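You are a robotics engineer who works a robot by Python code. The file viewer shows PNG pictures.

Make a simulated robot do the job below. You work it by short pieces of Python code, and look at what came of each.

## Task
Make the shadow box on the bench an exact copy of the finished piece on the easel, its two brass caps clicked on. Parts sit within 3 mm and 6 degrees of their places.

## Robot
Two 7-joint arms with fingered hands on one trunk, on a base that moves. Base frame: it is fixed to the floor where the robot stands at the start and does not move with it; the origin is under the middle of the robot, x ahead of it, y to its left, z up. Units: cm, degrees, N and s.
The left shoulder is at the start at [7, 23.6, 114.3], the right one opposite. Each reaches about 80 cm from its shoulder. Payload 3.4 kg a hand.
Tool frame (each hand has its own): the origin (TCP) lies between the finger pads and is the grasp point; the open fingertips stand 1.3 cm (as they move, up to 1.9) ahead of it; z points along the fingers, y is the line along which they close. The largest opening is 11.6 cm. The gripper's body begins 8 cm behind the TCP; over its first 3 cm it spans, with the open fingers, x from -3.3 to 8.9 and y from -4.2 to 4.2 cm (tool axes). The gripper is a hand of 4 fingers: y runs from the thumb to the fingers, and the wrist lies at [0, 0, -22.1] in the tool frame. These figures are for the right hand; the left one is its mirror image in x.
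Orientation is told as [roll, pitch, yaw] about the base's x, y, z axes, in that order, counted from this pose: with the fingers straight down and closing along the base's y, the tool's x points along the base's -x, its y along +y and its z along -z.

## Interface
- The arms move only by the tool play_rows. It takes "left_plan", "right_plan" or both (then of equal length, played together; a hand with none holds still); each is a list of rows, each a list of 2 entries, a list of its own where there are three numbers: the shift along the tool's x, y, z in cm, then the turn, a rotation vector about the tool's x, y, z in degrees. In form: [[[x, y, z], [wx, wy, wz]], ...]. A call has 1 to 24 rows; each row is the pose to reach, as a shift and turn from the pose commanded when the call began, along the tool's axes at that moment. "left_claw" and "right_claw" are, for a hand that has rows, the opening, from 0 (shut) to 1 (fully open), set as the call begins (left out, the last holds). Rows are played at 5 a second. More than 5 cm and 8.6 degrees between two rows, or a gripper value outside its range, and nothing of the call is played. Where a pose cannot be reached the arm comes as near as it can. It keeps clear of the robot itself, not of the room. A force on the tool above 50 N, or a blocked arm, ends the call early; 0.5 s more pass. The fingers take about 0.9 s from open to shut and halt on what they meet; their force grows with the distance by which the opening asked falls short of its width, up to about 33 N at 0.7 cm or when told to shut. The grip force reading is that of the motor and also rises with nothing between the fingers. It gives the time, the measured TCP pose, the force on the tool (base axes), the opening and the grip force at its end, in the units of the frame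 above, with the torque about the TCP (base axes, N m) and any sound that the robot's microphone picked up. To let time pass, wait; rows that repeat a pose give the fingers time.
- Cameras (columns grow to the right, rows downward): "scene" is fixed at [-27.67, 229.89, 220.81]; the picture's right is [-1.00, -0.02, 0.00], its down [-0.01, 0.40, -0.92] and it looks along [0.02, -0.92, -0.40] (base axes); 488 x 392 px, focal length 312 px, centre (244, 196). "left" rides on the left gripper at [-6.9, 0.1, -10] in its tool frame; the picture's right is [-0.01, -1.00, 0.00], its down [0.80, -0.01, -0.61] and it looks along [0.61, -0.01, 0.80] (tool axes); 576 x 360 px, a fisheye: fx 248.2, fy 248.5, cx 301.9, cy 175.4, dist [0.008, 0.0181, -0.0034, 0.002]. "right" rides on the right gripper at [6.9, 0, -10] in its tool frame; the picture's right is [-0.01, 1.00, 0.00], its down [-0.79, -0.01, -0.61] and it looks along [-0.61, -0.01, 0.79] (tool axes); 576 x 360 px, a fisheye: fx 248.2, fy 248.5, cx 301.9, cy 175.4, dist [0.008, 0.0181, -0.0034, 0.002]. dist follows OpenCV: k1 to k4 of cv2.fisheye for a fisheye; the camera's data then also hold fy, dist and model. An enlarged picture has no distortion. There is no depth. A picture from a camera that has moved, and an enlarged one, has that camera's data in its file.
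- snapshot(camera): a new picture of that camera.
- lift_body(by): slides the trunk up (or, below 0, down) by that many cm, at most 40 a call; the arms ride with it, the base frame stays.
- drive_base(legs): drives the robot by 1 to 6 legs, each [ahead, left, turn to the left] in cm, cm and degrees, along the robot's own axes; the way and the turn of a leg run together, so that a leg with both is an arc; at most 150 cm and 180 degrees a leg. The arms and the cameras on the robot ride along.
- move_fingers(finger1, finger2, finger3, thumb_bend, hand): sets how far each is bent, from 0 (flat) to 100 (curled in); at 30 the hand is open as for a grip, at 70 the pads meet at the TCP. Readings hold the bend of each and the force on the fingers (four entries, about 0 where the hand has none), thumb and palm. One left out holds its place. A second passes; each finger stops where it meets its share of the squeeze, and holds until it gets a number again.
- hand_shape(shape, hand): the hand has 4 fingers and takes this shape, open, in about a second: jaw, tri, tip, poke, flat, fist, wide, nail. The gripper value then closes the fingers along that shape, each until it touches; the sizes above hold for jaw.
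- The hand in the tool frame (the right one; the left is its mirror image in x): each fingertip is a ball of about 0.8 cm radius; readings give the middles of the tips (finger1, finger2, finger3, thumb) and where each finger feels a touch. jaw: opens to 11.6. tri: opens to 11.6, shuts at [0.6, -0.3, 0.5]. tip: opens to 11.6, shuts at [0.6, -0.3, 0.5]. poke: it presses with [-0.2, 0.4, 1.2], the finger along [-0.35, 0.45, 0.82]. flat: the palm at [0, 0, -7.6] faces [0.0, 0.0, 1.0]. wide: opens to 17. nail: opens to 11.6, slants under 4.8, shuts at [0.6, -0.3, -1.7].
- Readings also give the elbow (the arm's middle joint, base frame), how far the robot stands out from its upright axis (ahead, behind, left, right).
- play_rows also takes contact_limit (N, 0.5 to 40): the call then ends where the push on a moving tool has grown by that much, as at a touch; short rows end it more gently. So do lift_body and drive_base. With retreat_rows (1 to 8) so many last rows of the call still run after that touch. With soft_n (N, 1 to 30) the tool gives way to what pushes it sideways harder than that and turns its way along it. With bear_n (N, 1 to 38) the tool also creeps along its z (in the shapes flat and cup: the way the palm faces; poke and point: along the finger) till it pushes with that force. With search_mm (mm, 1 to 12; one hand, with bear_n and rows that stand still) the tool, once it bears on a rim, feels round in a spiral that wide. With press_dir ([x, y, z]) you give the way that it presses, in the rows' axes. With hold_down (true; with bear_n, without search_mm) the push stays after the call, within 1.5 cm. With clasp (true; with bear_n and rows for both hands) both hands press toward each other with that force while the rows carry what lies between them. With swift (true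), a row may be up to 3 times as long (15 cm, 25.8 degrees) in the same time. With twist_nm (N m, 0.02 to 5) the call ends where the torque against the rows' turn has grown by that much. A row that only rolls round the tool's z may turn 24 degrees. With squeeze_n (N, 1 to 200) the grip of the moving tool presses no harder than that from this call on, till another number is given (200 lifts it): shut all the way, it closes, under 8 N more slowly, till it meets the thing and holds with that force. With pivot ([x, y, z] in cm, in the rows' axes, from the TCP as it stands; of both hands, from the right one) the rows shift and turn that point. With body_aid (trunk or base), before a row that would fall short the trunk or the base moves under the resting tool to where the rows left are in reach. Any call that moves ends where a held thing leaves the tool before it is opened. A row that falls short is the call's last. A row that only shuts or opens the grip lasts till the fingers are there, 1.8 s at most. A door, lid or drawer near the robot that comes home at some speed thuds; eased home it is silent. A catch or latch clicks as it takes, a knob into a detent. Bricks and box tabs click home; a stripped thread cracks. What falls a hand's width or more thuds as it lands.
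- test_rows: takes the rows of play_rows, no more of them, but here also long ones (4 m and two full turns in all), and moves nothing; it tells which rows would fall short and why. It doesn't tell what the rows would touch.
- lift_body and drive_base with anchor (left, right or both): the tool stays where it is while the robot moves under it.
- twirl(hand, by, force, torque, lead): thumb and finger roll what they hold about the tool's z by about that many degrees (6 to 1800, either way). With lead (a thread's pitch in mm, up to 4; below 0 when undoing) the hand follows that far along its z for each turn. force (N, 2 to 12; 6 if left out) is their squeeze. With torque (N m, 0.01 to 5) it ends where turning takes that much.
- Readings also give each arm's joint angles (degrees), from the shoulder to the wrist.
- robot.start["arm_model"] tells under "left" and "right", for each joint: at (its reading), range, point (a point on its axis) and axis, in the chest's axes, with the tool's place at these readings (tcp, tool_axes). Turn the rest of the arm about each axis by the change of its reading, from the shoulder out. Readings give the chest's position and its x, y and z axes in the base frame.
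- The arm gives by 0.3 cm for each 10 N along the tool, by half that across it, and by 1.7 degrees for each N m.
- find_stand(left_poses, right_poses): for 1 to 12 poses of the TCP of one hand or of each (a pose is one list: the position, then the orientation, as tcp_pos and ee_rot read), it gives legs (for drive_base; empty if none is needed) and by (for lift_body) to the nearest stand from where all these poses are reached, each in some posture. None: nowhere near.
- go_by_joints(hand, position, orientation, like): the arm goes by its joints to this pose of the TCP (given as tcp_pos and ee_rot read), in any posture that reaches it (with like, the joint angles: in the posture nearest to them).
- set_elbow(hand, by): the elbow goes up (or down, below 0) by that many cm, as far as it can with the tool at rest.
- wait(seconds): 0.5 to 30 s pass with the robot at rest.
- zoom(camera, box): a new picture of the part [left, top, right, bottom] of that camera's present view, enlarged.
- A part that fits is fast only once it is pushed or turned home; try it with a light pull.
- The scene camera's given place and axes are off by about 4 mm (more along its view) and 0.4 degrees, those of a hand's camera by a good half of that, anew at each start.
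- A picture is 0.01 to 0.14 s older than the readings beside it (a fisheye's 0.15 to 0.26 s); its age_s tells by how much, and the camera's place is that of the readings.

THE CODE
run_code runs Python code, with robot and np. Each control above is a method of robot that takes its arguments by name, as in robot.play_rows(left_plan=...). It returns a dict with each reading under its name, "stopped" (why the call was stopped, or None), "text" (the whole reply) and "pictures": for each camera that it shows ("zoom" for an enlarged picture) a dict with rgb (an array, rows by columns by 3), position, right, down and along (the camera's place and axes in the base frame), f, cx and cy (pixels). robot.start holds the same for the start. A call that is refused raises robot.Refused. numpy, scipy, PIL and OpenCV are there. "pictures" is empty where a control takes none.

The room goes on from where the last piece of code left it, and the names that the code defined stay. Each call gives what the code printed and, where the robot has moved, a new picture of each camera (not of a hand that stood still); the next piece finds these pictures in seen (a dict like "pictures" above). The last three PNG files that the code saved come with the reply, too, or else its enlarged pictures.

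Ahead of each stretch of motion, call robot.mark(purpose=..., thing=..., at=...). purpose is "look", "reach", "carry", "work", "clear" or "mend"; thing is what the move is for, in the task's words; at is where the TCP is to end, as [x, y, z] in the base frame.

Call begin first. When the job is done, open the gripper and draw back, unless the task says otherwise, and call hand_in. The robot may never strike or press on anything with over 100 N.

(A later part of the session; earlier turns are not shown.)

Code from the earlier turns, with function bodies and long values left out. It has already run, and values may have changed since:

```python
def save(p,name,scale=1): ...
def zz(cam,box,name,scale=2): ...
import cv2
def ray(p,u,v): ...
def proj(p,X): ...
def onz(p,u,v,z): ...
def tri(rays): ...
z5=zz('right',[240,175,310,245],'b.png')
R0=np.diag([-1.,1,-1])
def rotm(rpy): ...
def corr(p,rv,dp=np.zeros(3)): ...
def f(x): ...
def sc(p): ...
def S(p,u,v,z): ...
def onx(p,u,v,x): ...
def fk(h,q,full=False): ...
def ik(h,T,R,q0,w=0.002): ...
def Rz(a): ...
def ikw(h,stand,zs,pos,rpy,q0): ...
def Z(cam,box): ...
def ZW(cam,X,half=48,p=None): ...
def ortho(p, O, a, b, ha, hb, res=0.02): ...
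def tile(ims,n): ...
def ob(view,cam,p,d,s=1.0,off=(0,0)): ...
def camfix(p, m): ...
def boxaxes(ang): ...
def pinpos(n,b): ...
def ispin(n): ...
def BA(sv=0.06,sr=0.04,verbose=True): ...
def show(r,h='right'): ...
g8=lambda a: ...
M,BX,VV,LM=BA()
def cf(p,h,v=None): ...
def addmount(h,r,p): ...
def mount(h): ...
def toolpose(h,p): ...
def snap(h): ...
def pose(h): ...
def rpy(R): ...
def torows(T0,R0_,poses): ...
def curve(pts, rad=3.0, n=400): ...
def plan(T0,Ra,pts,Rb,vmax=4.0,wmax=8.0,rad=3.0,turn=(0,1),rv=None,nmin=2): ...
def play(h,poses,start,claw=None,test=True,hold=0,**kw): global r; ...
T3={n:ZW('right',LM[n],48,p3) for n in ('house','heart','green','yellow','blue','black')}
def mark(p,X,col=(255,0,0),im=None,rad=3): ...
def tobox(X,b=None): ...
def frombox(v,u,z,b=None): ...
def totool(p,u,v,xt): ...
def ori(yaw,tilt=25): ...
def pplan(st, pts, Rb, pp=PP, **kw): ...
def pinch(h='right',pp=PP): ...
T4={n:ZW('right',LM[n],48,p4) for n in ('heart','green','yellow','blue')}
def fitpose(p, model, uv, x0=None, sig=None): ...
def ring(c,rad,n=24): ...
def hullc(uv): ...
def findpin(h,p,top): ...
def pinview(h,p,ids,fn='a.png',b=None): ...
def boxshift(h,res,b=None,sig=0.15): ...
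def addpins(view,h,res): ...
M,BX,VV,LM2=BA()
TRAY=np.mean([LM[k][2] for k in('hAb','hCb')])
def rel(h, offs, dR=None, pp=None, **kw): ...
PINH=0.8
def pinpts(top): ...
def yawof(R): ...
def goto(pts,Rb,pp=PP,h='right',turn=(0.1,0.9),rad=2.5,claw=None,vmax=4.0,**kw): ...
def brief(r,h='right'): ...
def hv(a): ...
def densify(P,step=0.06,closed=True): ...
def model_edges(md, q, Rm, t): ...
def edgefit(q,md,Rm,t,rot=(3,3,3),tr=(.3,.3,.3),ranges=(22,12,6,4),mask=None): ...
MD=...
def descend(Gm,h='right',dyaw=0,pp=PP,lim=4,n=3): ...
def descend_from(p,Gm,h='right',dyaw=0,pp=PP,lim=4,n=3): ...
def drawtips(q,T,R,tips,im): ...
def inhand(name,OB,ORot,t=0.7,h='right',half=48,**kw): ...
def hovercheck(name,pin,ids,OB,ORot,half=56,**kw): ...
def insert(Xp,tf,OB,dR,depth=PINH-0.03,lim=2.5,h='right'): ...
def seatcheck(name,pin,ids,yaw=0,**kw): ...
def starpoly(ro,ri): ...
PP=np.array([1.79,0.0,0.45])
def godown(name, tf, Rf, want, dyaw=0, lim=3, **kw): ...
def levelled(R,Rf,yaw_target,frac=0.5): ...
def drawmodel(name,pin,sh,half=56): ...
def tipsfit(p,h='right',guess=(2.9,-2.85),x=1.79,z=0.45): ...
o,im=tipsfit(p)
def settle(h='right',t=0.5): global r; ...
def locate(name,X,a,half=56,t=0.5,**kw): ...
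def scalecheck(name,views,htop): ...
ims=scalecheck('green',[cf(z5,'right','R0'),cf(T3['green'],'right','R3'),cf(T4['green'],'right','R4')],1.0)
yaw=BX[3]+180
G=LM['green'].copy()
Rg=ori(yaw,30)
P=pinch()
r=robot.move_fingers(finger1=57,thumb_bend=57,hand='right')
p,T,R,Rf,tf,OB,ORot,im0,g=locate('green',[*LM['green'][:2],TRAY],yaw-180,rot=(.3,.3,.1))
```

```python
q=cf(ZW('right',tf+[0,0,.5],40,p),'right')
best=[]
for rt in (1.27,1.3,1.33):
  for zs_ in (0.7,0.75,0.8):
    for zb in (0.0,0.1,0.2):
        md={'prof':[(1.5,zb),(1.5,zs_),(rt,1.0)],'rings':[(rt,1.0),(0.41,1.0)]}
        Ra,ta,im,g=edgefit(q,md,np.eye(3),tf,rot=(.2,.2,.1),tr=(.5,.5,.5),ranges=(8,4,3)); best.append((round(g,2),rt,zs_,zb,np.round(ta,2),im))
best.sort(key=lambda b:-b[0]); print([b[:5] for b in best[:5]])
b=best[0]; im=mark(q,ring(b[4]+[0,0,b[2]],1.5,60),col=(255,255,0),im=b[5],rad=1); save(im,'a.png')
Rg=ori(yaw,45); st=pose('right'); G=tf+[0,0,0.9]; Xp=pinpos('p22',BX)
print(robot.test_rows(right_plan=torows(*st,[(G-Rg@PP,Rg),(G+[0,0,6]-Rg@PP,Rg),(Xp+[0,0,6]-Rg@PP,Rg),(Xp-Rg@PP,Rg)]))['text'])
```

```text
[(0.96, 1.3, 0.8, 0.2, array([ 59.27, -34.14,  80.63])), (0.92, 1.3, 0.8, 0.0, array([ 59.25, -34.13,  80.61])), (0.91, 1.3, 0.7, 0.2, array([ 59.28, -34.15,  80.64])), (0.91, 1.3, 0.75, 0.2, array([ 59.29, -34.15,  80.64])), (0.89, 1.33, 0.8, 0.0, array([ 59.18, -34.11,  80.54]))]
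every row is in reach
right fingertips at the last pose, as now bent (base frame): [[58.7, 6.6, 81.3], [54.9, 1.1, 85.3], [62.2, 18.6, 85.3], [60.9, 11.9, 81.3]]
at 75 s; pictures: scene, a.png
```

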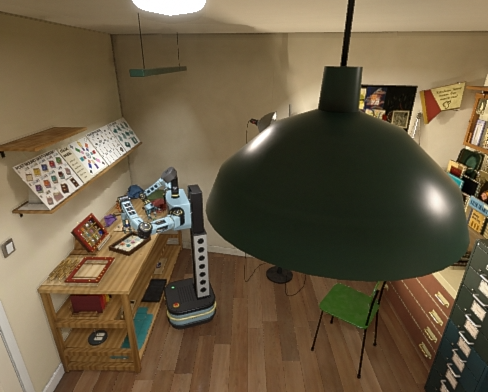

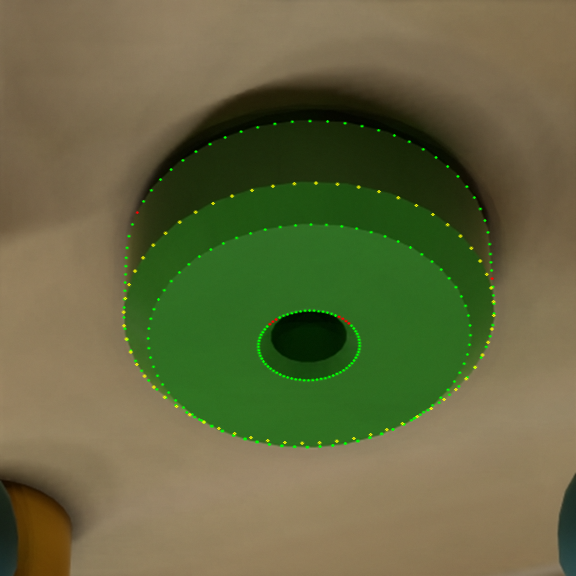

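```python
MD['green']={'prof':[(1.5,0.2),(1.5,0.8),(1.3,1.0)],'rings':[(1.3,1.0),(0.41,1.0)]}
tf=b[4]; T,R=toolpose('right',p); Rg=ori(yawof(R),43); PC=PP+[0,0.36,0]
G=tf+[0,0,0.85]; st=(T,R)
play('right',pplan(st,[G],Rg,pp=PC,nmin=5,turn=(0,0.6)),st,contact_limit=2); brief(r)
p,T,R,Rf,tf,OB,ORot,im0,g=locate('green',tf,yaw-180,rot=(.3,.3,.1)); brief(r); print('pinch in its frame',(PP-OB)@ORot,g,tipsfit(p)[0])
save(im0,'a.png')
```

```text
t 76.8 STOP stopped in row 5 (right hand): the force on the tool changed by as much as was asked; the  F [-0.3, -0.1, 0.4] w 4.26 tips [1.9, 2.79, 0.47] [1.9, -2.89, 0.4] bend [56.0, 0.0, 0.0, 55.0] ff [0.1, 0.1, 0.0, 0.0, 0.6] q7 -57.9
t 77.3 ok  F [0.1, -0.3, -0.4] w 4.15 tips [1.9, 2.79, 0.47] [1.78, -2.78, 0.52] bend [56.0, 0.0, 0.0, 57.0] ff [0.0, 0.1, 0.1, 0.1, 0.0] q7 -57.8
pinch in its frame [0.02 0.23 1.  ] 0.9703389830508474 [np.float64(0.81), np.float64(-0.81)]
at 77 s; pictures: scene, right, a.png
```

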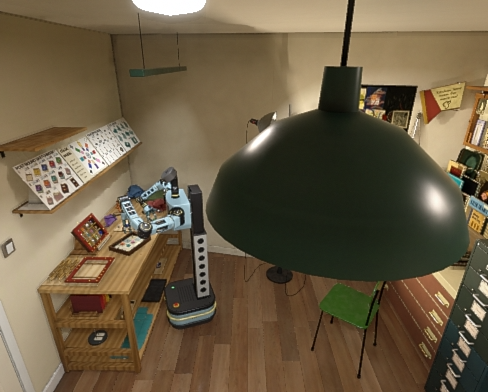

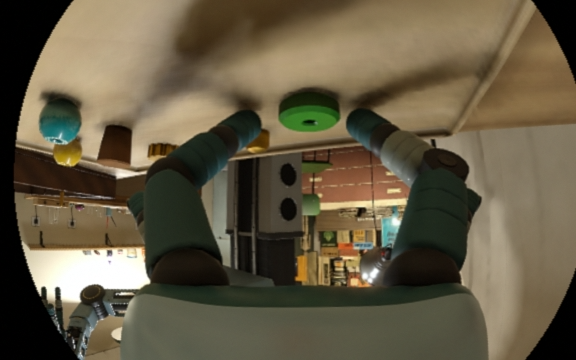

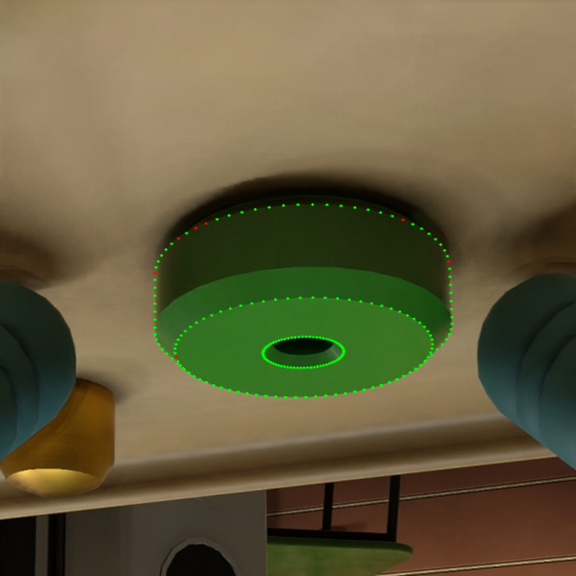

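```python
r=robot.move_fingers(thumb_bend=66,hand='right'); brief(r)
rel('right',[[0,0,-0.18]]); brief(r)
p,T,R,Rf,tf,OB,ORot,im1,g=inhand('green',OB,ORot,half=56,rot=(3,3,.1),ranges=(36,20,12,6,4)); brief(r); print('pinch in its frame',(PP-OB)@ORot,g,rpy(Rf@R0))
save(im1,'a.png')
```

```text
t 78.3 ok  F [-0.3, 1.7, 3.0] w 3.41 tips [1.9, 2.79, 0.47] [1.92, -2.14, 0.56] bend [56.0, 0.0, 0.0, 63.0] ff [0.0, 0.0, 0.0, 0.1, 3.0] q7 -58.0
t 78.9 ok  F [2.6, 1.0, 7.3] w 3.33 tips [1.9, 2.79, 0.47] [1.91, -2.02, 0.55] bend [56.0, 0.0, 0.0, 63.0] ff [0.0, 0.0, 0.0, 0.0, 7.4] q7 -58.1
t 79.4 ok  F [1.8, 0.9, 7.5] w 3.32 tips [1.9, 2.79, 0.47] [1.91, -2.02, 0.55] bend [56.0, 0.0, 0.0, 63.0] ff [0.1, 0.0, 0.1, 0.0, 7.5] q7 -58.1
pinch in its frame [0.01 0.38 1.05] 0.9533898305084746 [ -0.04   0.06 -22.66]
at 79 s; pictures: scene, right, a.png
```

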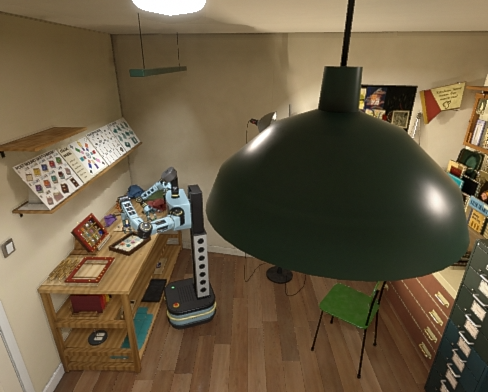

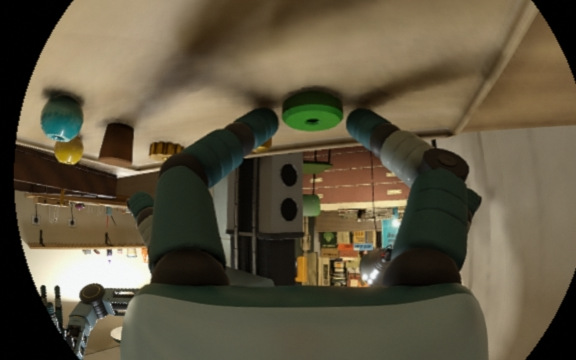

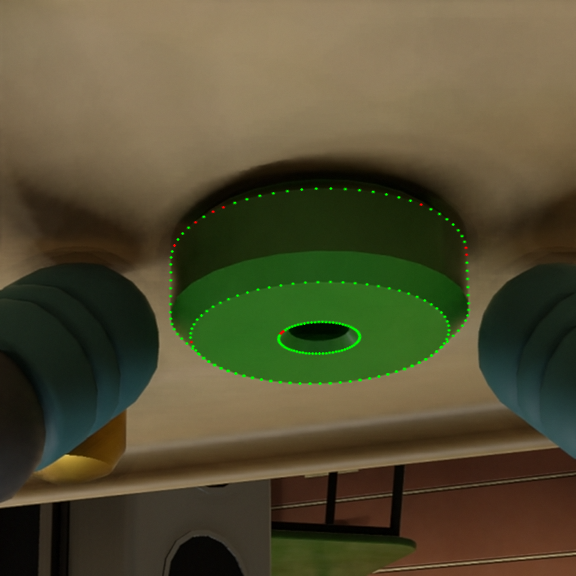

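```python
r=robot.move_fingers(finger1=61,hand='right'); brief(r)
rel('right',[[0,0,0.08],[0,0,0.16],[0,0,0.24],[0,0,0.3]]); brief(r)
p,T,R,Rf,tf,OB,ORot,im1,g=inhand('green',OB,ORot,half=56,rot=(3,3,.1),ranges=(36,20,12,6,4)); brief(r); print('pinch in its frame',(PP-OB)@ORot,g,rpy(Rf@R0))
save(im1,'a.png')
```

```text
t 80.7 ok  F [0.2, -0.1, 7.8] w 2.77 tips [1.85, 2.28, 0.45] [1.91, -2.02, 0.55] bend [60.0, 0.0, 0.0, 63.0] ff [1.6, 0.1, 0.0, 0.0, 8.5] q7 -58.1
t 81.7 ok  F [-0.5, 0.0, 0.5] w 2.72 tips [1.88, 2.16, 0.48] [1.95, -2.02, 0.56] bend [61.0, 0.0, 0.0, 63.0] ff [1.5, 0.0, 0.0, 0.0, 2.1] q7 -57.9
t 82.2 ok  F [0.7, 0.1, 1.4] w 2.79 tips [1.88, 2.16, 0.48] [1.95, -2.02, 0.56] bend [61.0, 0.0, 0.0, 63.0] ff [1.1, 0.1, 0.1, 0.0, 1.4] q7 -57.7
pinch in its frame [-0.44  0.09  0.96] 0.4576271186440678 [  2.1    3.35 -22.61]
at 82 s; pictures: scene, right, a.png
```

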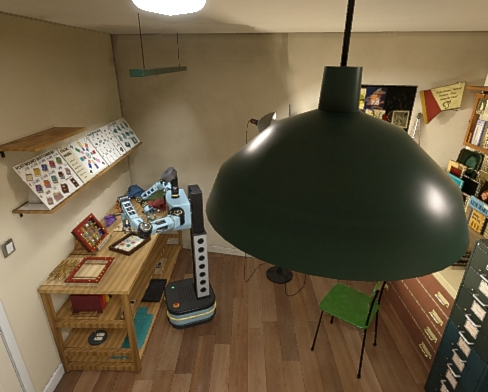

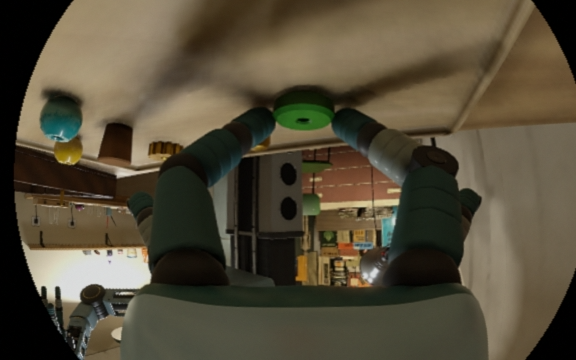

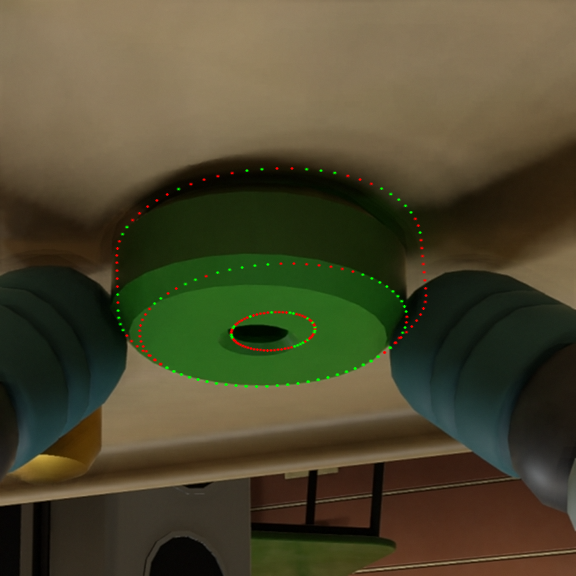

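```python
def coarse(name,OB,ORot,half=56,span=(-.6,-.3,0,.3,.6),**kw):
    p=snap('right'); T,R=toolpose('right',p); md=MD[name]; hh=md.get('h') or max(z for _,z in md['prof'])
    q=cf(ZW('right',T+R@(OB+ORot@[0,0,hh/2]),half,p),'right'); best=None
    for dy in span:
        Rf,tf,im,g=edgefit(q,md,R@ORot,T+R@(OB+[0,dy,0]),**kw)
        if best is None or g>best[-1]: best=(p,T,R,Rf,tf,R.T@(tf-T),R.T@Rf,im,g)
    return best
OB0=PP-ORot@np.array([0,0.05,1.1]); OR0=R.T@Rz(yaw-180)
p,T,R,Rf,tf,OB,ORot,im1,g=coarse('green',PP-OR0@np.array([0,0.05,1.1]),OR0,span=(-.15,0,.15),rot=(3,3,.1)); print('pinch in its frame',(PP-OB)@ORot,g,rpy(Rf@R0))
robot.mark(purpose='carry',thing='green button trinket',at=[float(x) for x in Xp-[0,0,PINH]-R@OB])
rel('right',[[0,0,0.3],[0,0,0.7]]); brief(r)
p,T,R,Rf,tf,OB2,OR2,im2,g=inhand('green',OB,ORot,half=56,rot=(3,3,.1)); brief(r); print('pinch in its frame',(PP-OB2)@OR2,g,rpy(Rf@R0),tf)
save(tile([im1,im2],2),'a.png')
```

```text
pinch in its frame [-0.   -0.06  1.08] 0.902542372881356 [ -2.02  -0.11 -22.78]
t 83.2 ok  F [-0.6, -0.2, -0.4] w 2.77 tips [1.9, 2.1, 0.44] [1.85, -2.21, 0.62] bend [61.0, 0.0, 0.0, 63.0] ff [0.9, 0.0, 0.1, 0.1, 1.1] q7 -57.4
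t 83.7 ok  F [0.1, -0.3, 0.4] w 2.77 tips [1.9, 2.1, 0.44] [1.85, -2.21, 0.62] bend [61.0, 0.0, 0.0, 63.0] ff [0.9, 0.0, 0.1, 0.0, 1.0] q7 -57.3
pinch in its frame [ 0.02 -0.1   1.09] 0.9533898305084746 [ -3.11   0.4  -22.79] [ 59.28 -33.71  81.4 ]
at 84 s; pictures: scene, right, a.png
```

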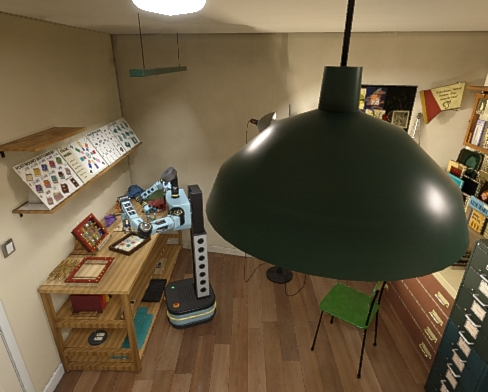

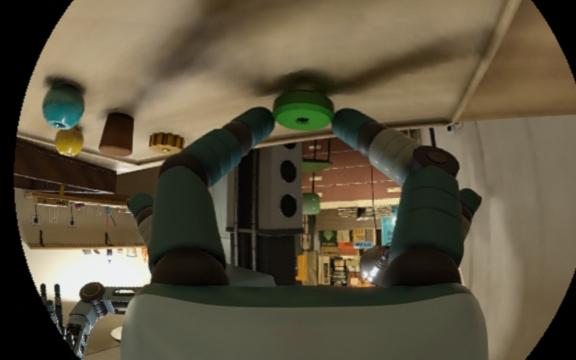

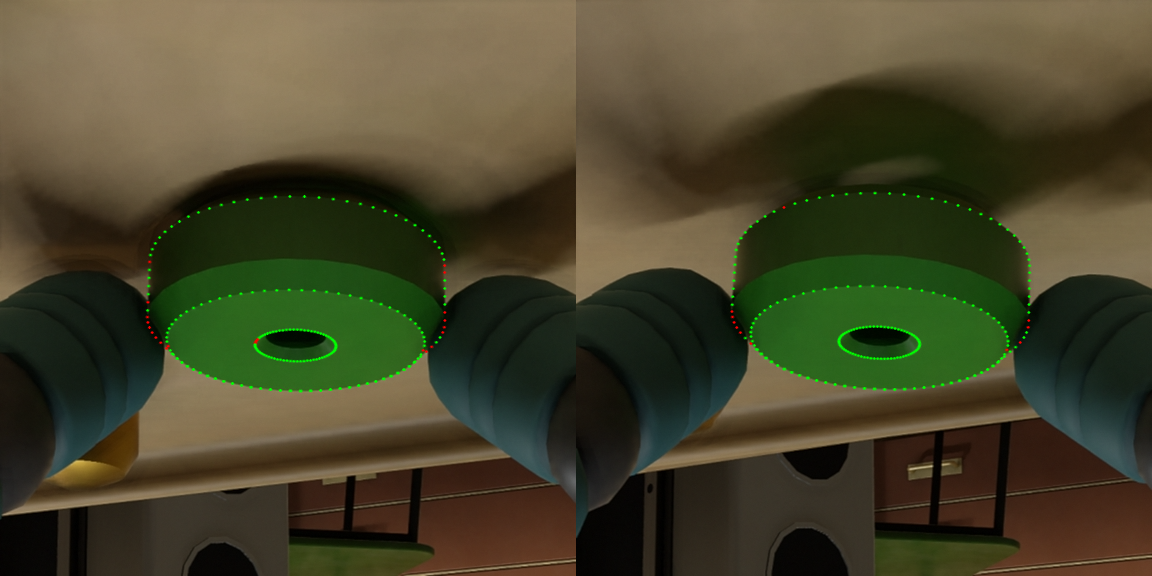

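```python
OB,ORot=OB2,OR2
Rp=levelled(R,Rf,BX[3],frac=0.6)
goto([np.r_[tf[:2],86.6],np.r_[Xp[:2],86.6],Xp+[0,0,1.3]],Rp,pp=OB,turn=(0.1,0.9),vmax=3.5); brief(r)
Xp,tf,Rf,OB,ORot=hovercheck('green','p22',['p10','p13','p20','p21','p22','p23'],OB,ORot,rot=(3,3,.1))
```

```text
t 86.8 STOP stopped in row 14 (right hand): the held thing left the tool; the commanded pose is now th F [-0.1, -0.7, 0.7] w 2.62 tips [1.95, 2.1, 0.5] [1.91, -2.14, 0.53] bend [61.0, 0.0, 0.0, 63.0] ff [0.0, 0.1, 0.0, 0.0, 0.0] q7 2.3
in hand moved [-0.06 -0.05  0.16] [ 4.12 -1.16 -3.8 ] fit 0.42
[('p10', 0.88), ('p20', 0.94), ('p21', 0.91), ('p22', 0.92), ('p23', 0.96)]
box shift [-0.07 -0.12  0.22] res [ 0.01 -0.02 -0.   -0.01 -0.    0.   -0.    0.01 -0.    0.01]
hole - pin top [-0.53 -9.34  4.93] turn [3.95 0.17 0.66]
at 87 s; pictures: scene, right, a.png
```

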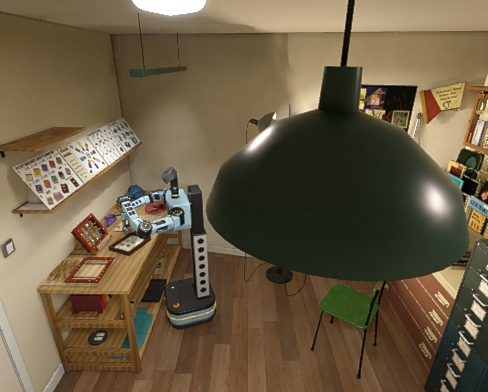

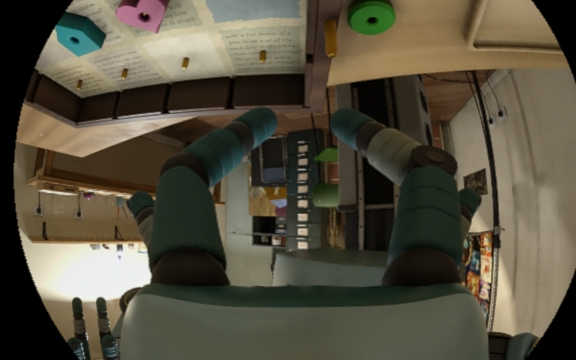

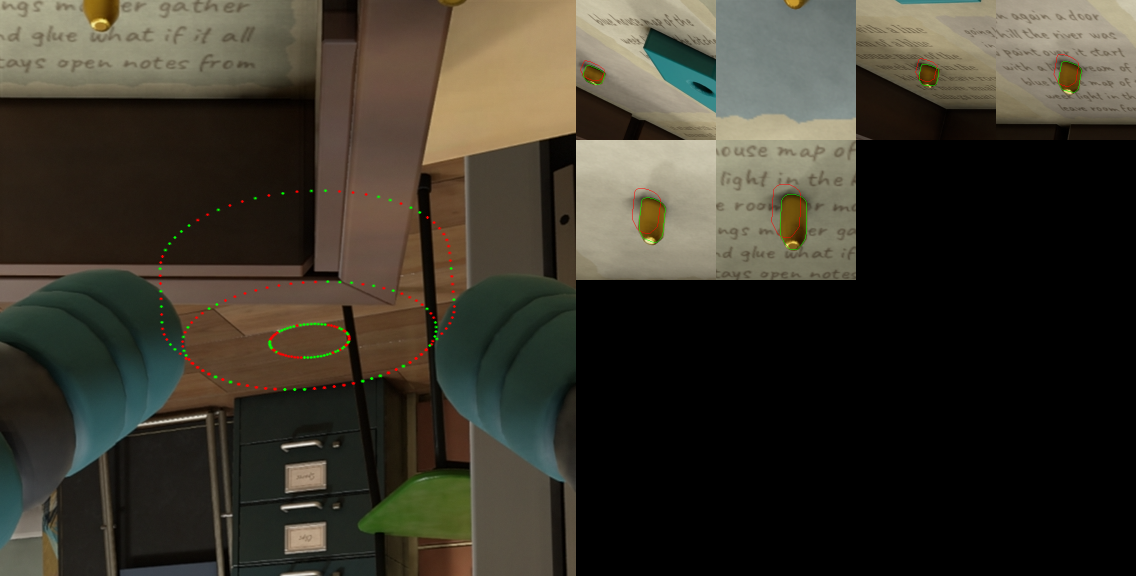

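```python
X=onz(cf(seen['right'],'right'),372,20,81.2); print(X)
p,T,R,Rf,tf,OB,ORot,im0,g=locate('green',X-[0,0,1],0,rot=(.3,.3,.1),t=0,half=48); print(tf,g,tobox(tf))
GREEN=tf.copy()
zl=ZW('left',[60,-2,81],45); save(tile([im0,zl['rgb']],2),'a.png')
```

```text
[58.48 -4.09 81.2 ]
[58.21 -4.08 80.07] 0.8771186440677966 [ -2.44 -16.1   80.07]
at 87 s; pictures: a.png
```

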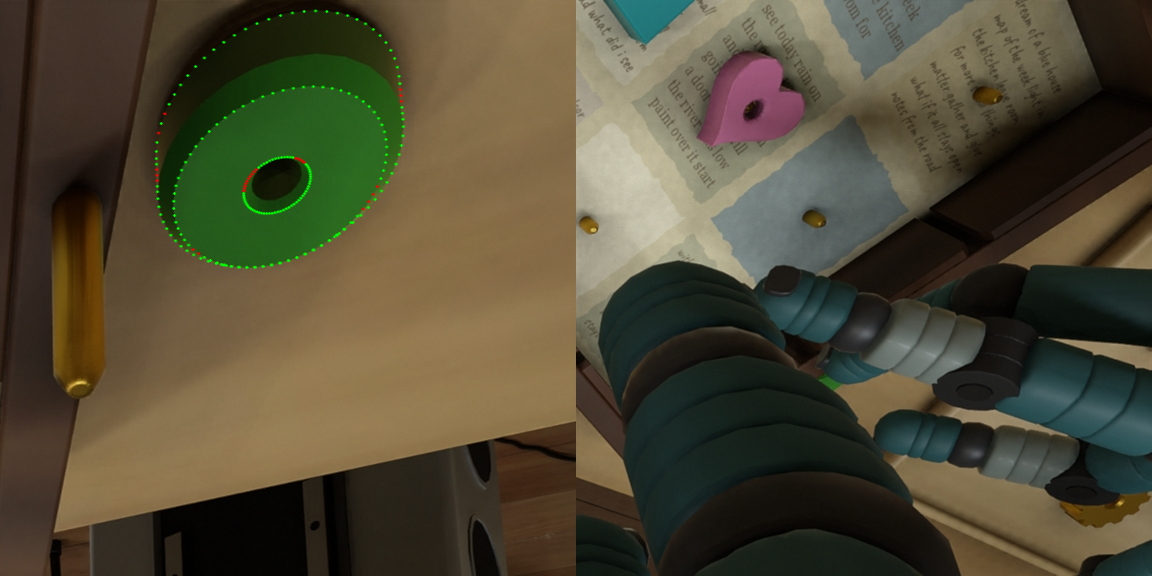

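```python
BENCH=80.17
T,R=pose('right'); print(T)
Rg=ori(BX[3]+90,-12); PF=np.array([-2.01,0,-1.7])
Tg=np.r_[GREEN[:2],0]-Rg@PF; Tg[2]=87.8
robot.mark(purpose='mend',thing='green button trinket',at=[float(Tg[0]),float(Tg[1]),80.0])
r=robot.hand_shape(shape='nail',hand='right'); show(r)
st=pose('right')
play('right',plan(*st,[Tg],Rg),st,claw=4.1/11.6); 
p=settle(); show(r)
zl=ZW('left',Tg+[0,0,2],50); zs=Z('scene',[120,212,155,242]); save(tile([zl['rgb'],cv2.resize(zs['rgb'],(717,576))],2),'a.png')
```

```text
[58.58  0.1  89.38]
t 88.2 stopped None tcp [58.58, 0.18, 89.39] [-1.0, -42.8, 158.4] F [-0.3, 0.5, 1.0] Tq [-0.01, -0.01, 0.0] w 11.58 grip 0.1
  tips [[1.95, 6.43, 0.58], [-1.88, 6.81, 0.37], [-1.89, -6.75, 0.45], [1.89, -6.41, 0.58]] bend [31.0, 28.0, 29.0, 24.0] ff [0.0, 0.1, 0.0, 0.0, 0.0, 0.0] q [52.7, 56.8, -61.3, 110.6, -66.8, 91.5, 2.1]
t 92.6 stopped None tcp [57.29, -6.12, 87.85] [0.0, 12.0, 67.3] F [0.3, 1.0, -0.3] Tq [0.0, 0.01, 0.01] w 4.12 grip 0.1
  tips [[1.88, 2.62, -1.52], [-1.85, 2.63, -1.47], [-1.97, -2.61, -1.63], [1.9, -2.7, -1.47]] bend [60.0, 60.0, 60.0, 48.0] ff [0.1, 0.1, 0.0, 0.0, 0.0, 0.1] q [63.9, 56.8, -74.2, 136.3, -98.3, 106.0, 120.6]
at 93 s; pictures: scene, right, a.png
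```

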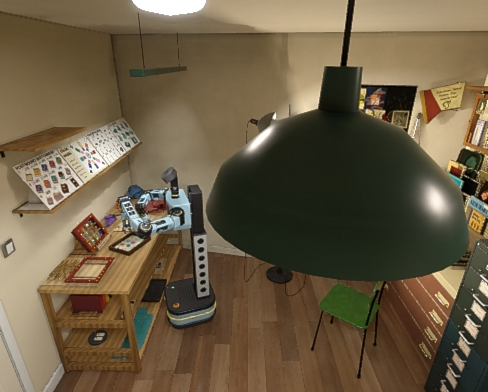

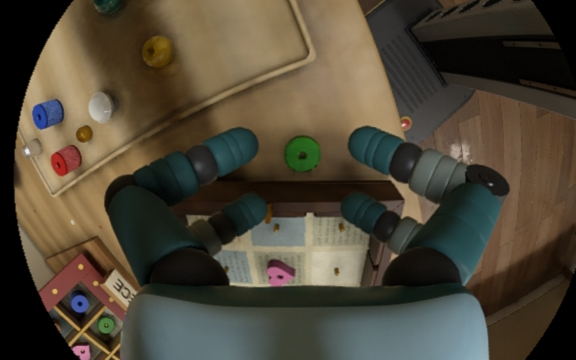

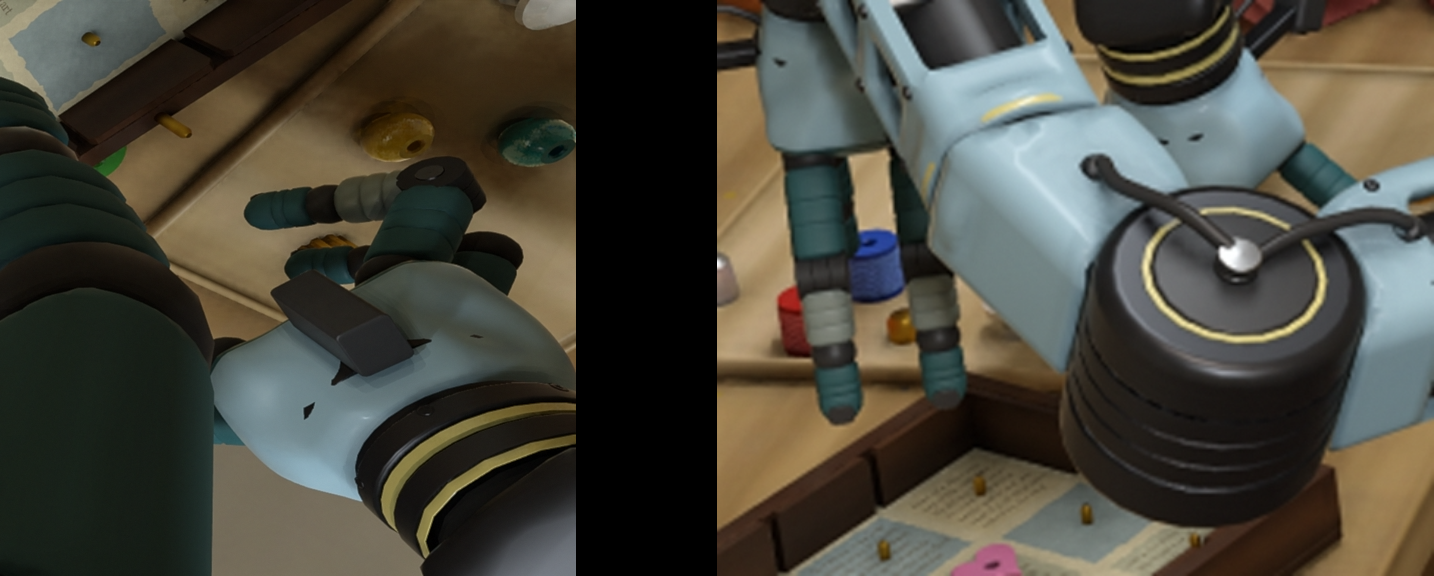

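```python
p=snap('right'); T,R=toolpose('right',p)
q=cf(ZW('right',T+R@[-2,0,-1.5],70,p),'right')
im=drawtips(q,T,R,[[-2.01,2.63,-1.57],[-2.01,-2.63,-1.57]],q['rgb'].copy())
p,T,R,Rf,tf,OB,ORot,im0,g=locate('green',GREEN+[0,0,.1],0,rot=(.3,.3,.1),t=0,half=30); print(tf,g)
PF=np.array([-2.01,0,-1.57])
G=tf+[0,0,2.2]; d=G-(T+R@PF); print(d)
rel('right',[[d[0],d[1],d[2]*.45],[d[0],d[1],d[2]*.85],d]); brief(r)
p,T,R,Rf,tf,OB,ORot,im1,g=locate('green',tf,0,rot=(.3,.3,.1),half=70); print(tf,g,'pinch - button',R.T@(T+R@PF-tf),(T+R@PF-tf))
save(tile([im,im1],2),'a.png')
```

```text
[58.33 -3.95 79.86] 0.6652173913043479
[ 0.21  0.18 -6.91]
t 93.6 ok  F [0.0, -0.3, -0.5] w 4.12 tips [1.88, 2.62, -1.52] [1.9, -2.7, -1.47] bend [60.0, 60.0, 60.0, 48.0] ff [0.0, 0.1, 0.0, 0.0, 0.1] q7 117.5
[58.33 -3.94 79.95] 0.8130434782608695 pinch - button [ 0.62  0.03 -2.14] [-0.09 -0.14  2.22]
at 94 s; pictures: scene, right, a.png
```

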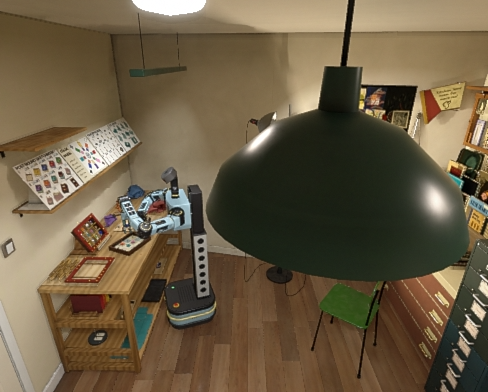

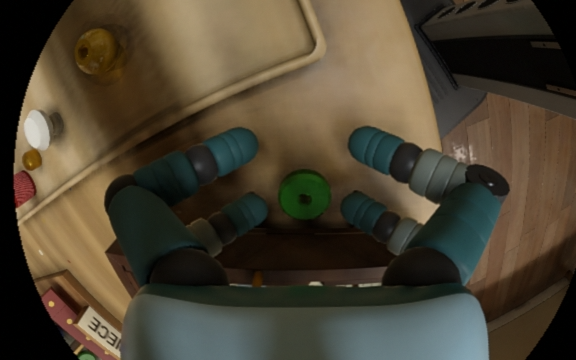

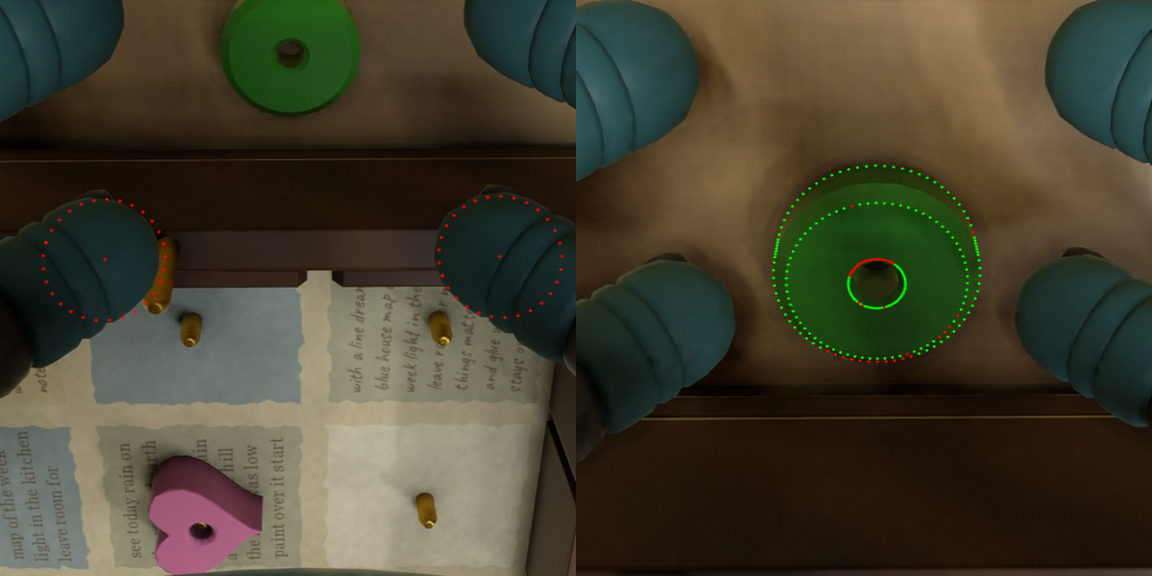

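```python
d=tf+[0,0,1.05]-(T+R@PF)
rel('right',[[d[0],d[1],d[2]*.6],d]); brief(r)
pd=list(map(float,R.T@np.array([0,0,-1.])))
r=robot.play_rows(right_plan=[[[0,0,0],[0,0,0]]]*4,bear_n=3,press_dir=pd); brief(r); print(r['right_finger forces'])
p,T,R,Rf,tf,OB,ORot,im1,g=locate('green',tf,0,rot=(.3,.3,.1),half=50); brief(r); print(tf,g,'pinch - button',(T+R@PF-tf),r['right_fingertips'])
save(drawtips(cf(ZW('right',T+R@(OB+ORot@[0,0,.5]),50,p),'right'),T,R,[[-2.01,2.63,-1.57],[-2.01,-2.63,-1.57]],im1),'a.png')
```

```text
t 95.4 ok  F [0.3, 0.7, 2.7] w 4.07 tips [1.88, 2.62, -1.52] [1.9, -2.7, -1.47] bend [60.0, 60.0, 60.0, 48.0] ff [0.1, 1.9, 1.2, 0.0, 0.0] q7 116.9
t 96.4 ok  F [0.0, -0.7, 4.3] w 4.08 tips [1.88, 2.62, -1.52] [1.9, -2.7, -1.47] bend [60.0, 60.0, 60.0, 48.0] ff [0.0, 2.2, 1.9, 0.1, 0.1] q7 117.0
[0.0, 2.2, 1.9, 0.1, 0.1, 0.1]
t 96.9 ok  F [-0.3, -0.4, 4.0] w 4.1 tips [1.88, 2.62, -1.52] [1.9, -2.7, -1.47] bend [60.0, 60.0, 60.0, 48.0] ff [0.0, 2.1, 2.3, 0.0, 0.0] q7 117.0
[58.31 -3.96 80.08] 0.8173913043478261 pinch - button [0.07 0.06 0.98] [[1.88, 2.62, -1.52], [-1.92, 2.61, -1.66], [-1.97, -2.61, -1.63], [1.9, -2.7, -1.47]]
at 97 s; pictures: scene, right, a.png
```

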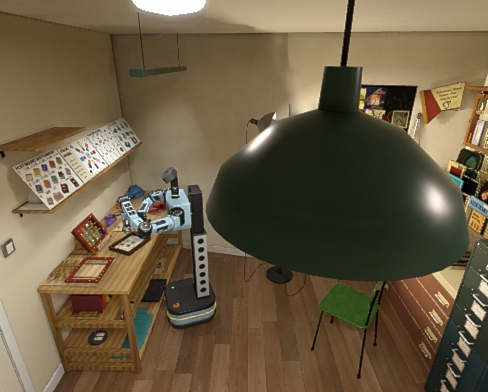

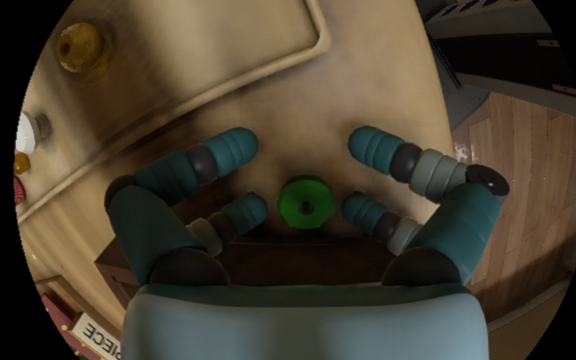

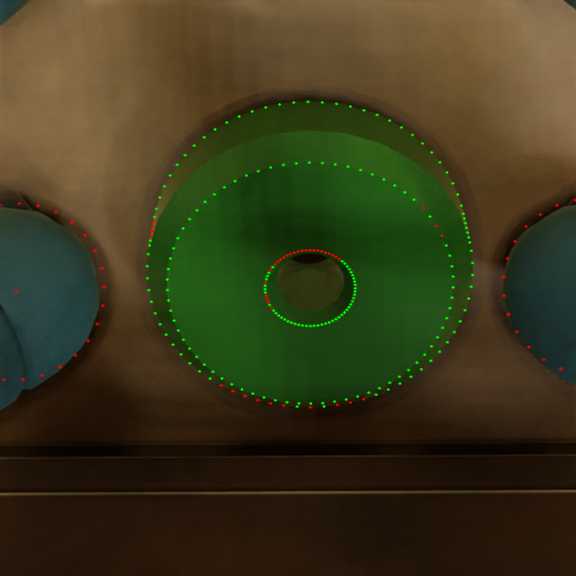

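```python
r=robot.play_rows(right_plan=[[[0,0,0],[0,0,0]]]*6,right_claw=0.0,squeeze_n=4,bear_n=4,press_dir=pd); show(r)
p=settle(); show(r); T,R=toolpose('right',p)
p,T,R,Rf,tf,OB,ORot,im1,g=coarse('green',R.T@(tf-T),R.T@Rz(0),half=50,span=(-.3,0,.3),rot=(3,3,.1)); print(tf,g,rpy(Rf@R0),'pinch - button',(T+R@PF-tf))
save(im1,'a.png')
```

```text
t 103.1 stopped None tcp [57.55, -5.97, 79.76] [0.1, 12.0, 67.3] F [0.8, -0.5, 0.8] Tq [0.02, -0.01, -0.01] w 0.62 grip 4.1
  tips [[1.91, 0.67, -1.88], [-1.9, 2.04, -1.81], [-1.91, -1.99, -1.87], [1.94, -0.57, -1.77]] bend [76.0, 66.0, 66.0, 55.0] ff [0.0, 3.8, 3.8, 0.0, 0.0, 0.0] q [55.8, 55.2, -81.8, 129.9, -112.3, 97.5, 116.9]
  >> right joints allow a turn about the tool's z of: [60.0, -290.0]
t 103.8 stopped None tcp [57.55, -5.97, 79.76] [0.1, 12.0, 67.3] F [0.0, -0.9, 0.7] Tq [0.03, -0.03, 0.02] w 0.62 grip 4.0
  tips [[1.91, 0.67, -1.88], [-1.9, 2.04, -1.81], [-1.91, -1.99, -1.87], [1.94, -0.57, -1.77]] bend [76.0, 66.0, 66.0, 55.0] ff [0.0, 3.8, 3.9, 0.0, 0.0, 0.0] q [55.8, 55.2, -81.8, 129.9, -112.3, 97.5, 116.9]
[58.4  -3.94 80.04] 0.782608695652174 [-0.73  0.88 -0.  ] pinch - button [-0.    0.11  0.82]
at 104 s; pictures: scene, right, a.png
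```

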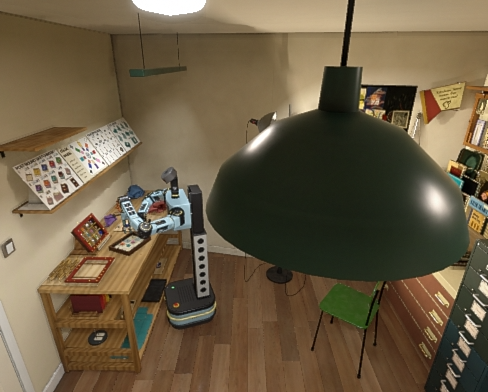

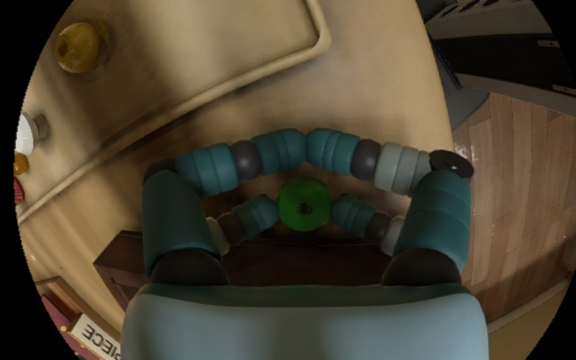

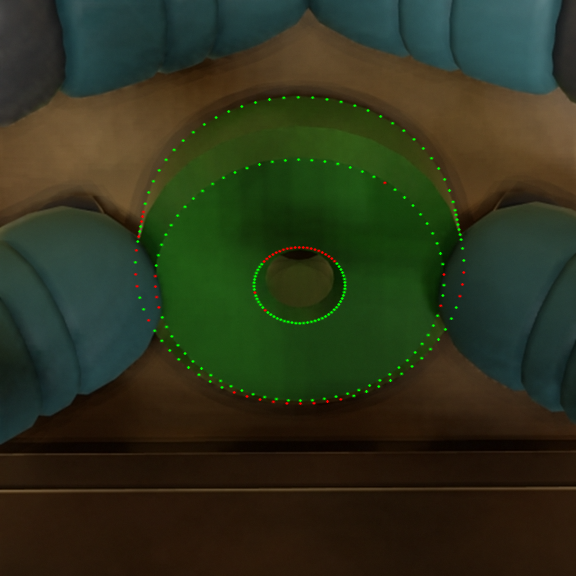

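```python
def tipz(r): t=np.array(r['right_fingertips']); print('   far tips',t[1],t[2],'ff',r['right_finger forces'][:5],'F',r['right_wrist_force'])
rel('right',[[0,0,-0.15],[0,0,-0.3]],contact_limit=7); tipz(r); print(r['stopped'])
p,T,R,Rf,tf,OB,ORot,im1,g=inhand('green',OB,ORot,half=50,rot=(3,3,.1)); tipz(r); print(tf,g,rpy(Rf@R0),'pinch - button',(T+R@PF-tf))
rel('right',[[0,0,0.5],[0,0,1.0]]); tipz(r); print(r['stopped'])
p,T,R,Rf,tf,OB,ORot,im2,g=inhand('green',OB,ORot,half=50,rot=(3,3,.1)); tipz(r); print(tf,g,rpy(Rf@R0),'pinch - button',(T+R@PF-tf))
r=robot.wait(seconds=1.5)
p,T,R,Rf,tf,OB,ORot,im2,g=inhand('green',OB,ORot,t=0,half=50,rot=(3,3,.1)); tipz(r); print(tf,g,rpy(Rf@R0),'pinch - button',(T+R@PF-tf))
save(tile([im1,im2],2),'a.png')
```

```text
far tips [-1.9   2.04 -1.81] [-1.95 -2.11 -1.82] ff [0.0, 4.6, 5.2, 0.1, 0.0] F [0.3, -0.9, 2.5]
stopped in row 2 (right hand): the force on the tool changed by as much as was asked; the commanded pose now lies on the row's line, as far along as the tool got
   far tips [-1.9   2.04 -1.81] [-1.95 -2.11 -1.82] ff [0.1, 4.6, 5.1, 0.0, 0.0] F [0.6, -1.4, 2.1]
[58.46 -4.   79.98] 0.717391304347826 [-0.71  0.64 -0.07] pinch - button [-0.03  0.12  0.75]
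   far tips [-1.9   2.04 -1.81] [-1.88 -1.94 -1.86] ff [0.0, 3.5, 3.5, 0.0, 0.0] F [0.6, -0.3, -0.7]
None
   far tips [-1.9   2.04 -1.81] [-1.88 -1.94 -1.86] ff [0.0, 3.6, 3.5, 0.1, 0.1] F [0.9, 0.0, 0.5]
[58.47 -4.07 80.84] 0.782608695652174 [ 0.21  0.19 -0.01] pinch - button [-0.02  0.11  0.88]
   far tips [-1.9   2.04 -1.81] [-1.88 -1.94 -1.86] ff [0.0, 3.5, 3.5, 0.0, 0.0] F [-0.5, 0.0, 0.2]
[58.47 -4.07 80.84] 0.7739130434782608 [ 0.17  0.17 -0.01] pinch - button [-0.02  0.1   0.88]
at 114 s; pictures: scene, right, a.png
```

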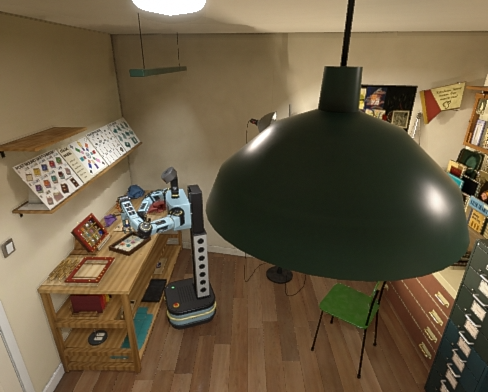

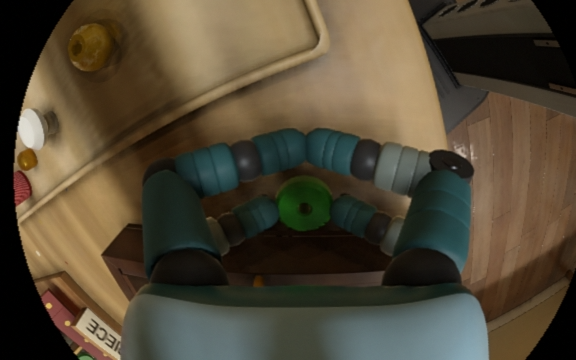

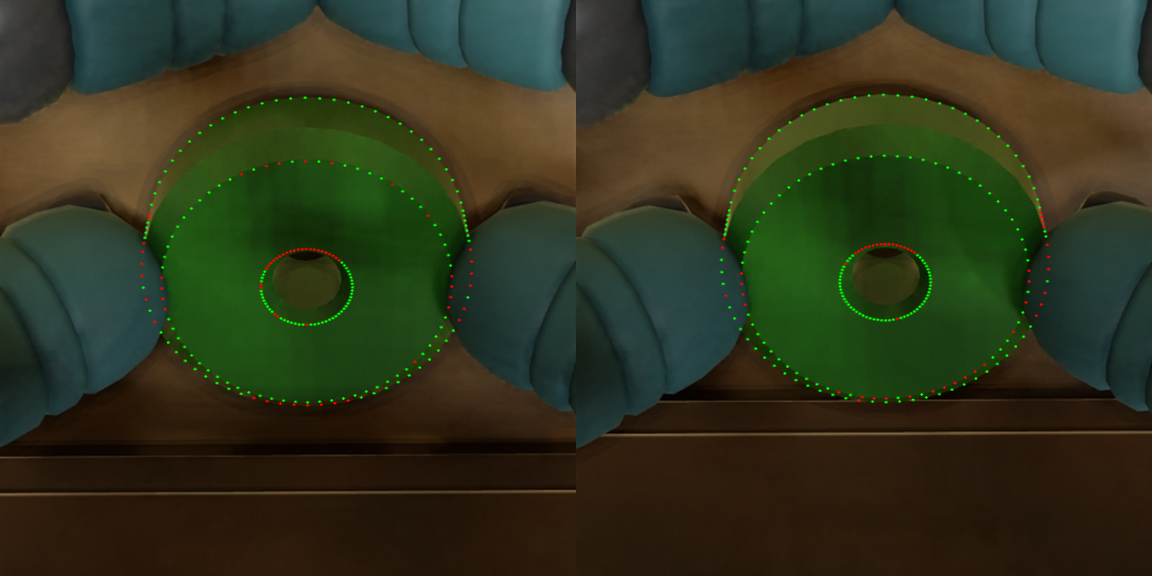

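```python
Xp=pinpos('p22',BX); Rp=Rz(90)@R
robot.mark(purpose='carry',thing='green button trinket',at=[float(x) for x in Xp-[0,0,PINH]-Rp@OB])
goto([np.r_[tf[:2],86.5],np.r_[Xp[:2],86.3],Xp+[0,0,1.3]],Rp,pp=OB,turn=(0.2,0.9),vmax=3.5,rad=[1.5,2]); tipz(r); print(r['stopped'])
Xp,tf,Rf,OB,ORot=hovercheck('green','p22',['p10','p13','p20','p21','p22','p23','p02'],OB,ORot,rot=(3,3,.1),half=50)
```

```text
far tips [-1.85  0.73 -1.94] [-1.89 -0.7  -1.76] ff [0.0, 0.0, 0.1, 0.1, 0.1] F [-0.3, -0.3, -0.2]
None
in hand moved [-0.11  0.01  0.08] [0.93 2.41 0.21] fit 0.45
[('p10', 0.97), ('p13', 0.88), ('p20', 1.08), ('p22', 0.97)]
box shift [-0.09  0.01  0.23] res [ 0. -0. -0. -0. -0.  0. -0. -0.]
hole - pin top [-0.03  0.04  1.1 ] turn [ -2.74  -1.11 112.33]
at 119 s; pictures: scene, right, a.png
```

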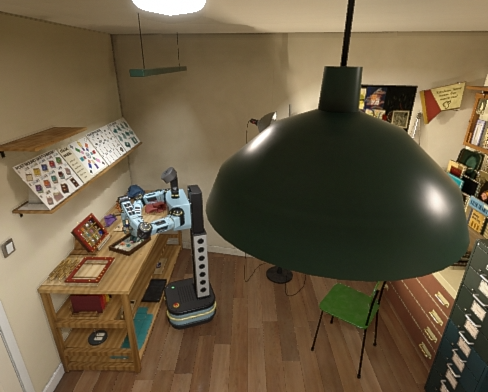

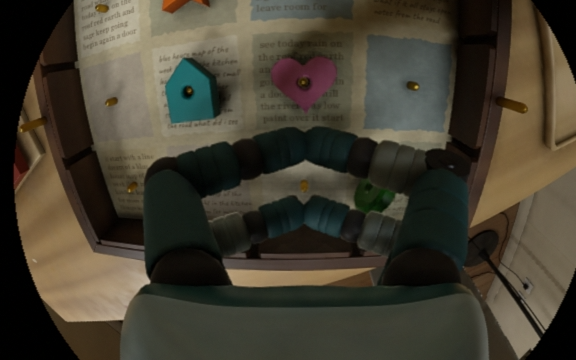

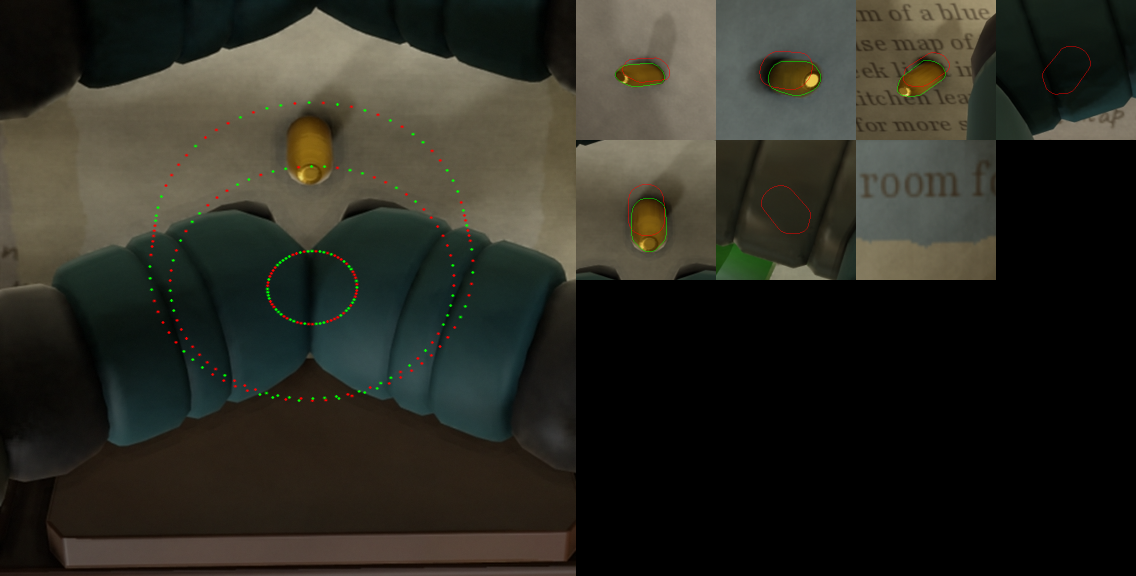

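```python
p=snap('right'); q=cf(Z('right',[335,160,415,240]),'right')
zl=ZW('left',[58,3.5,81],36); zs=Z('scene',[125,228,155,252])
save(tile([mark(q,[pinpos('p23',BX),pinpos('p23',BX)-[0,0,.8]]),zl['rgb']],2),'a.png'); save(zs,'b.png')
print(tobox(onz(cf(p,'right'),373,198,81.7)))
```

```text
[-6.79 -7.19 81.7 ]
at 119 s; pictures: a.png, b.png
```

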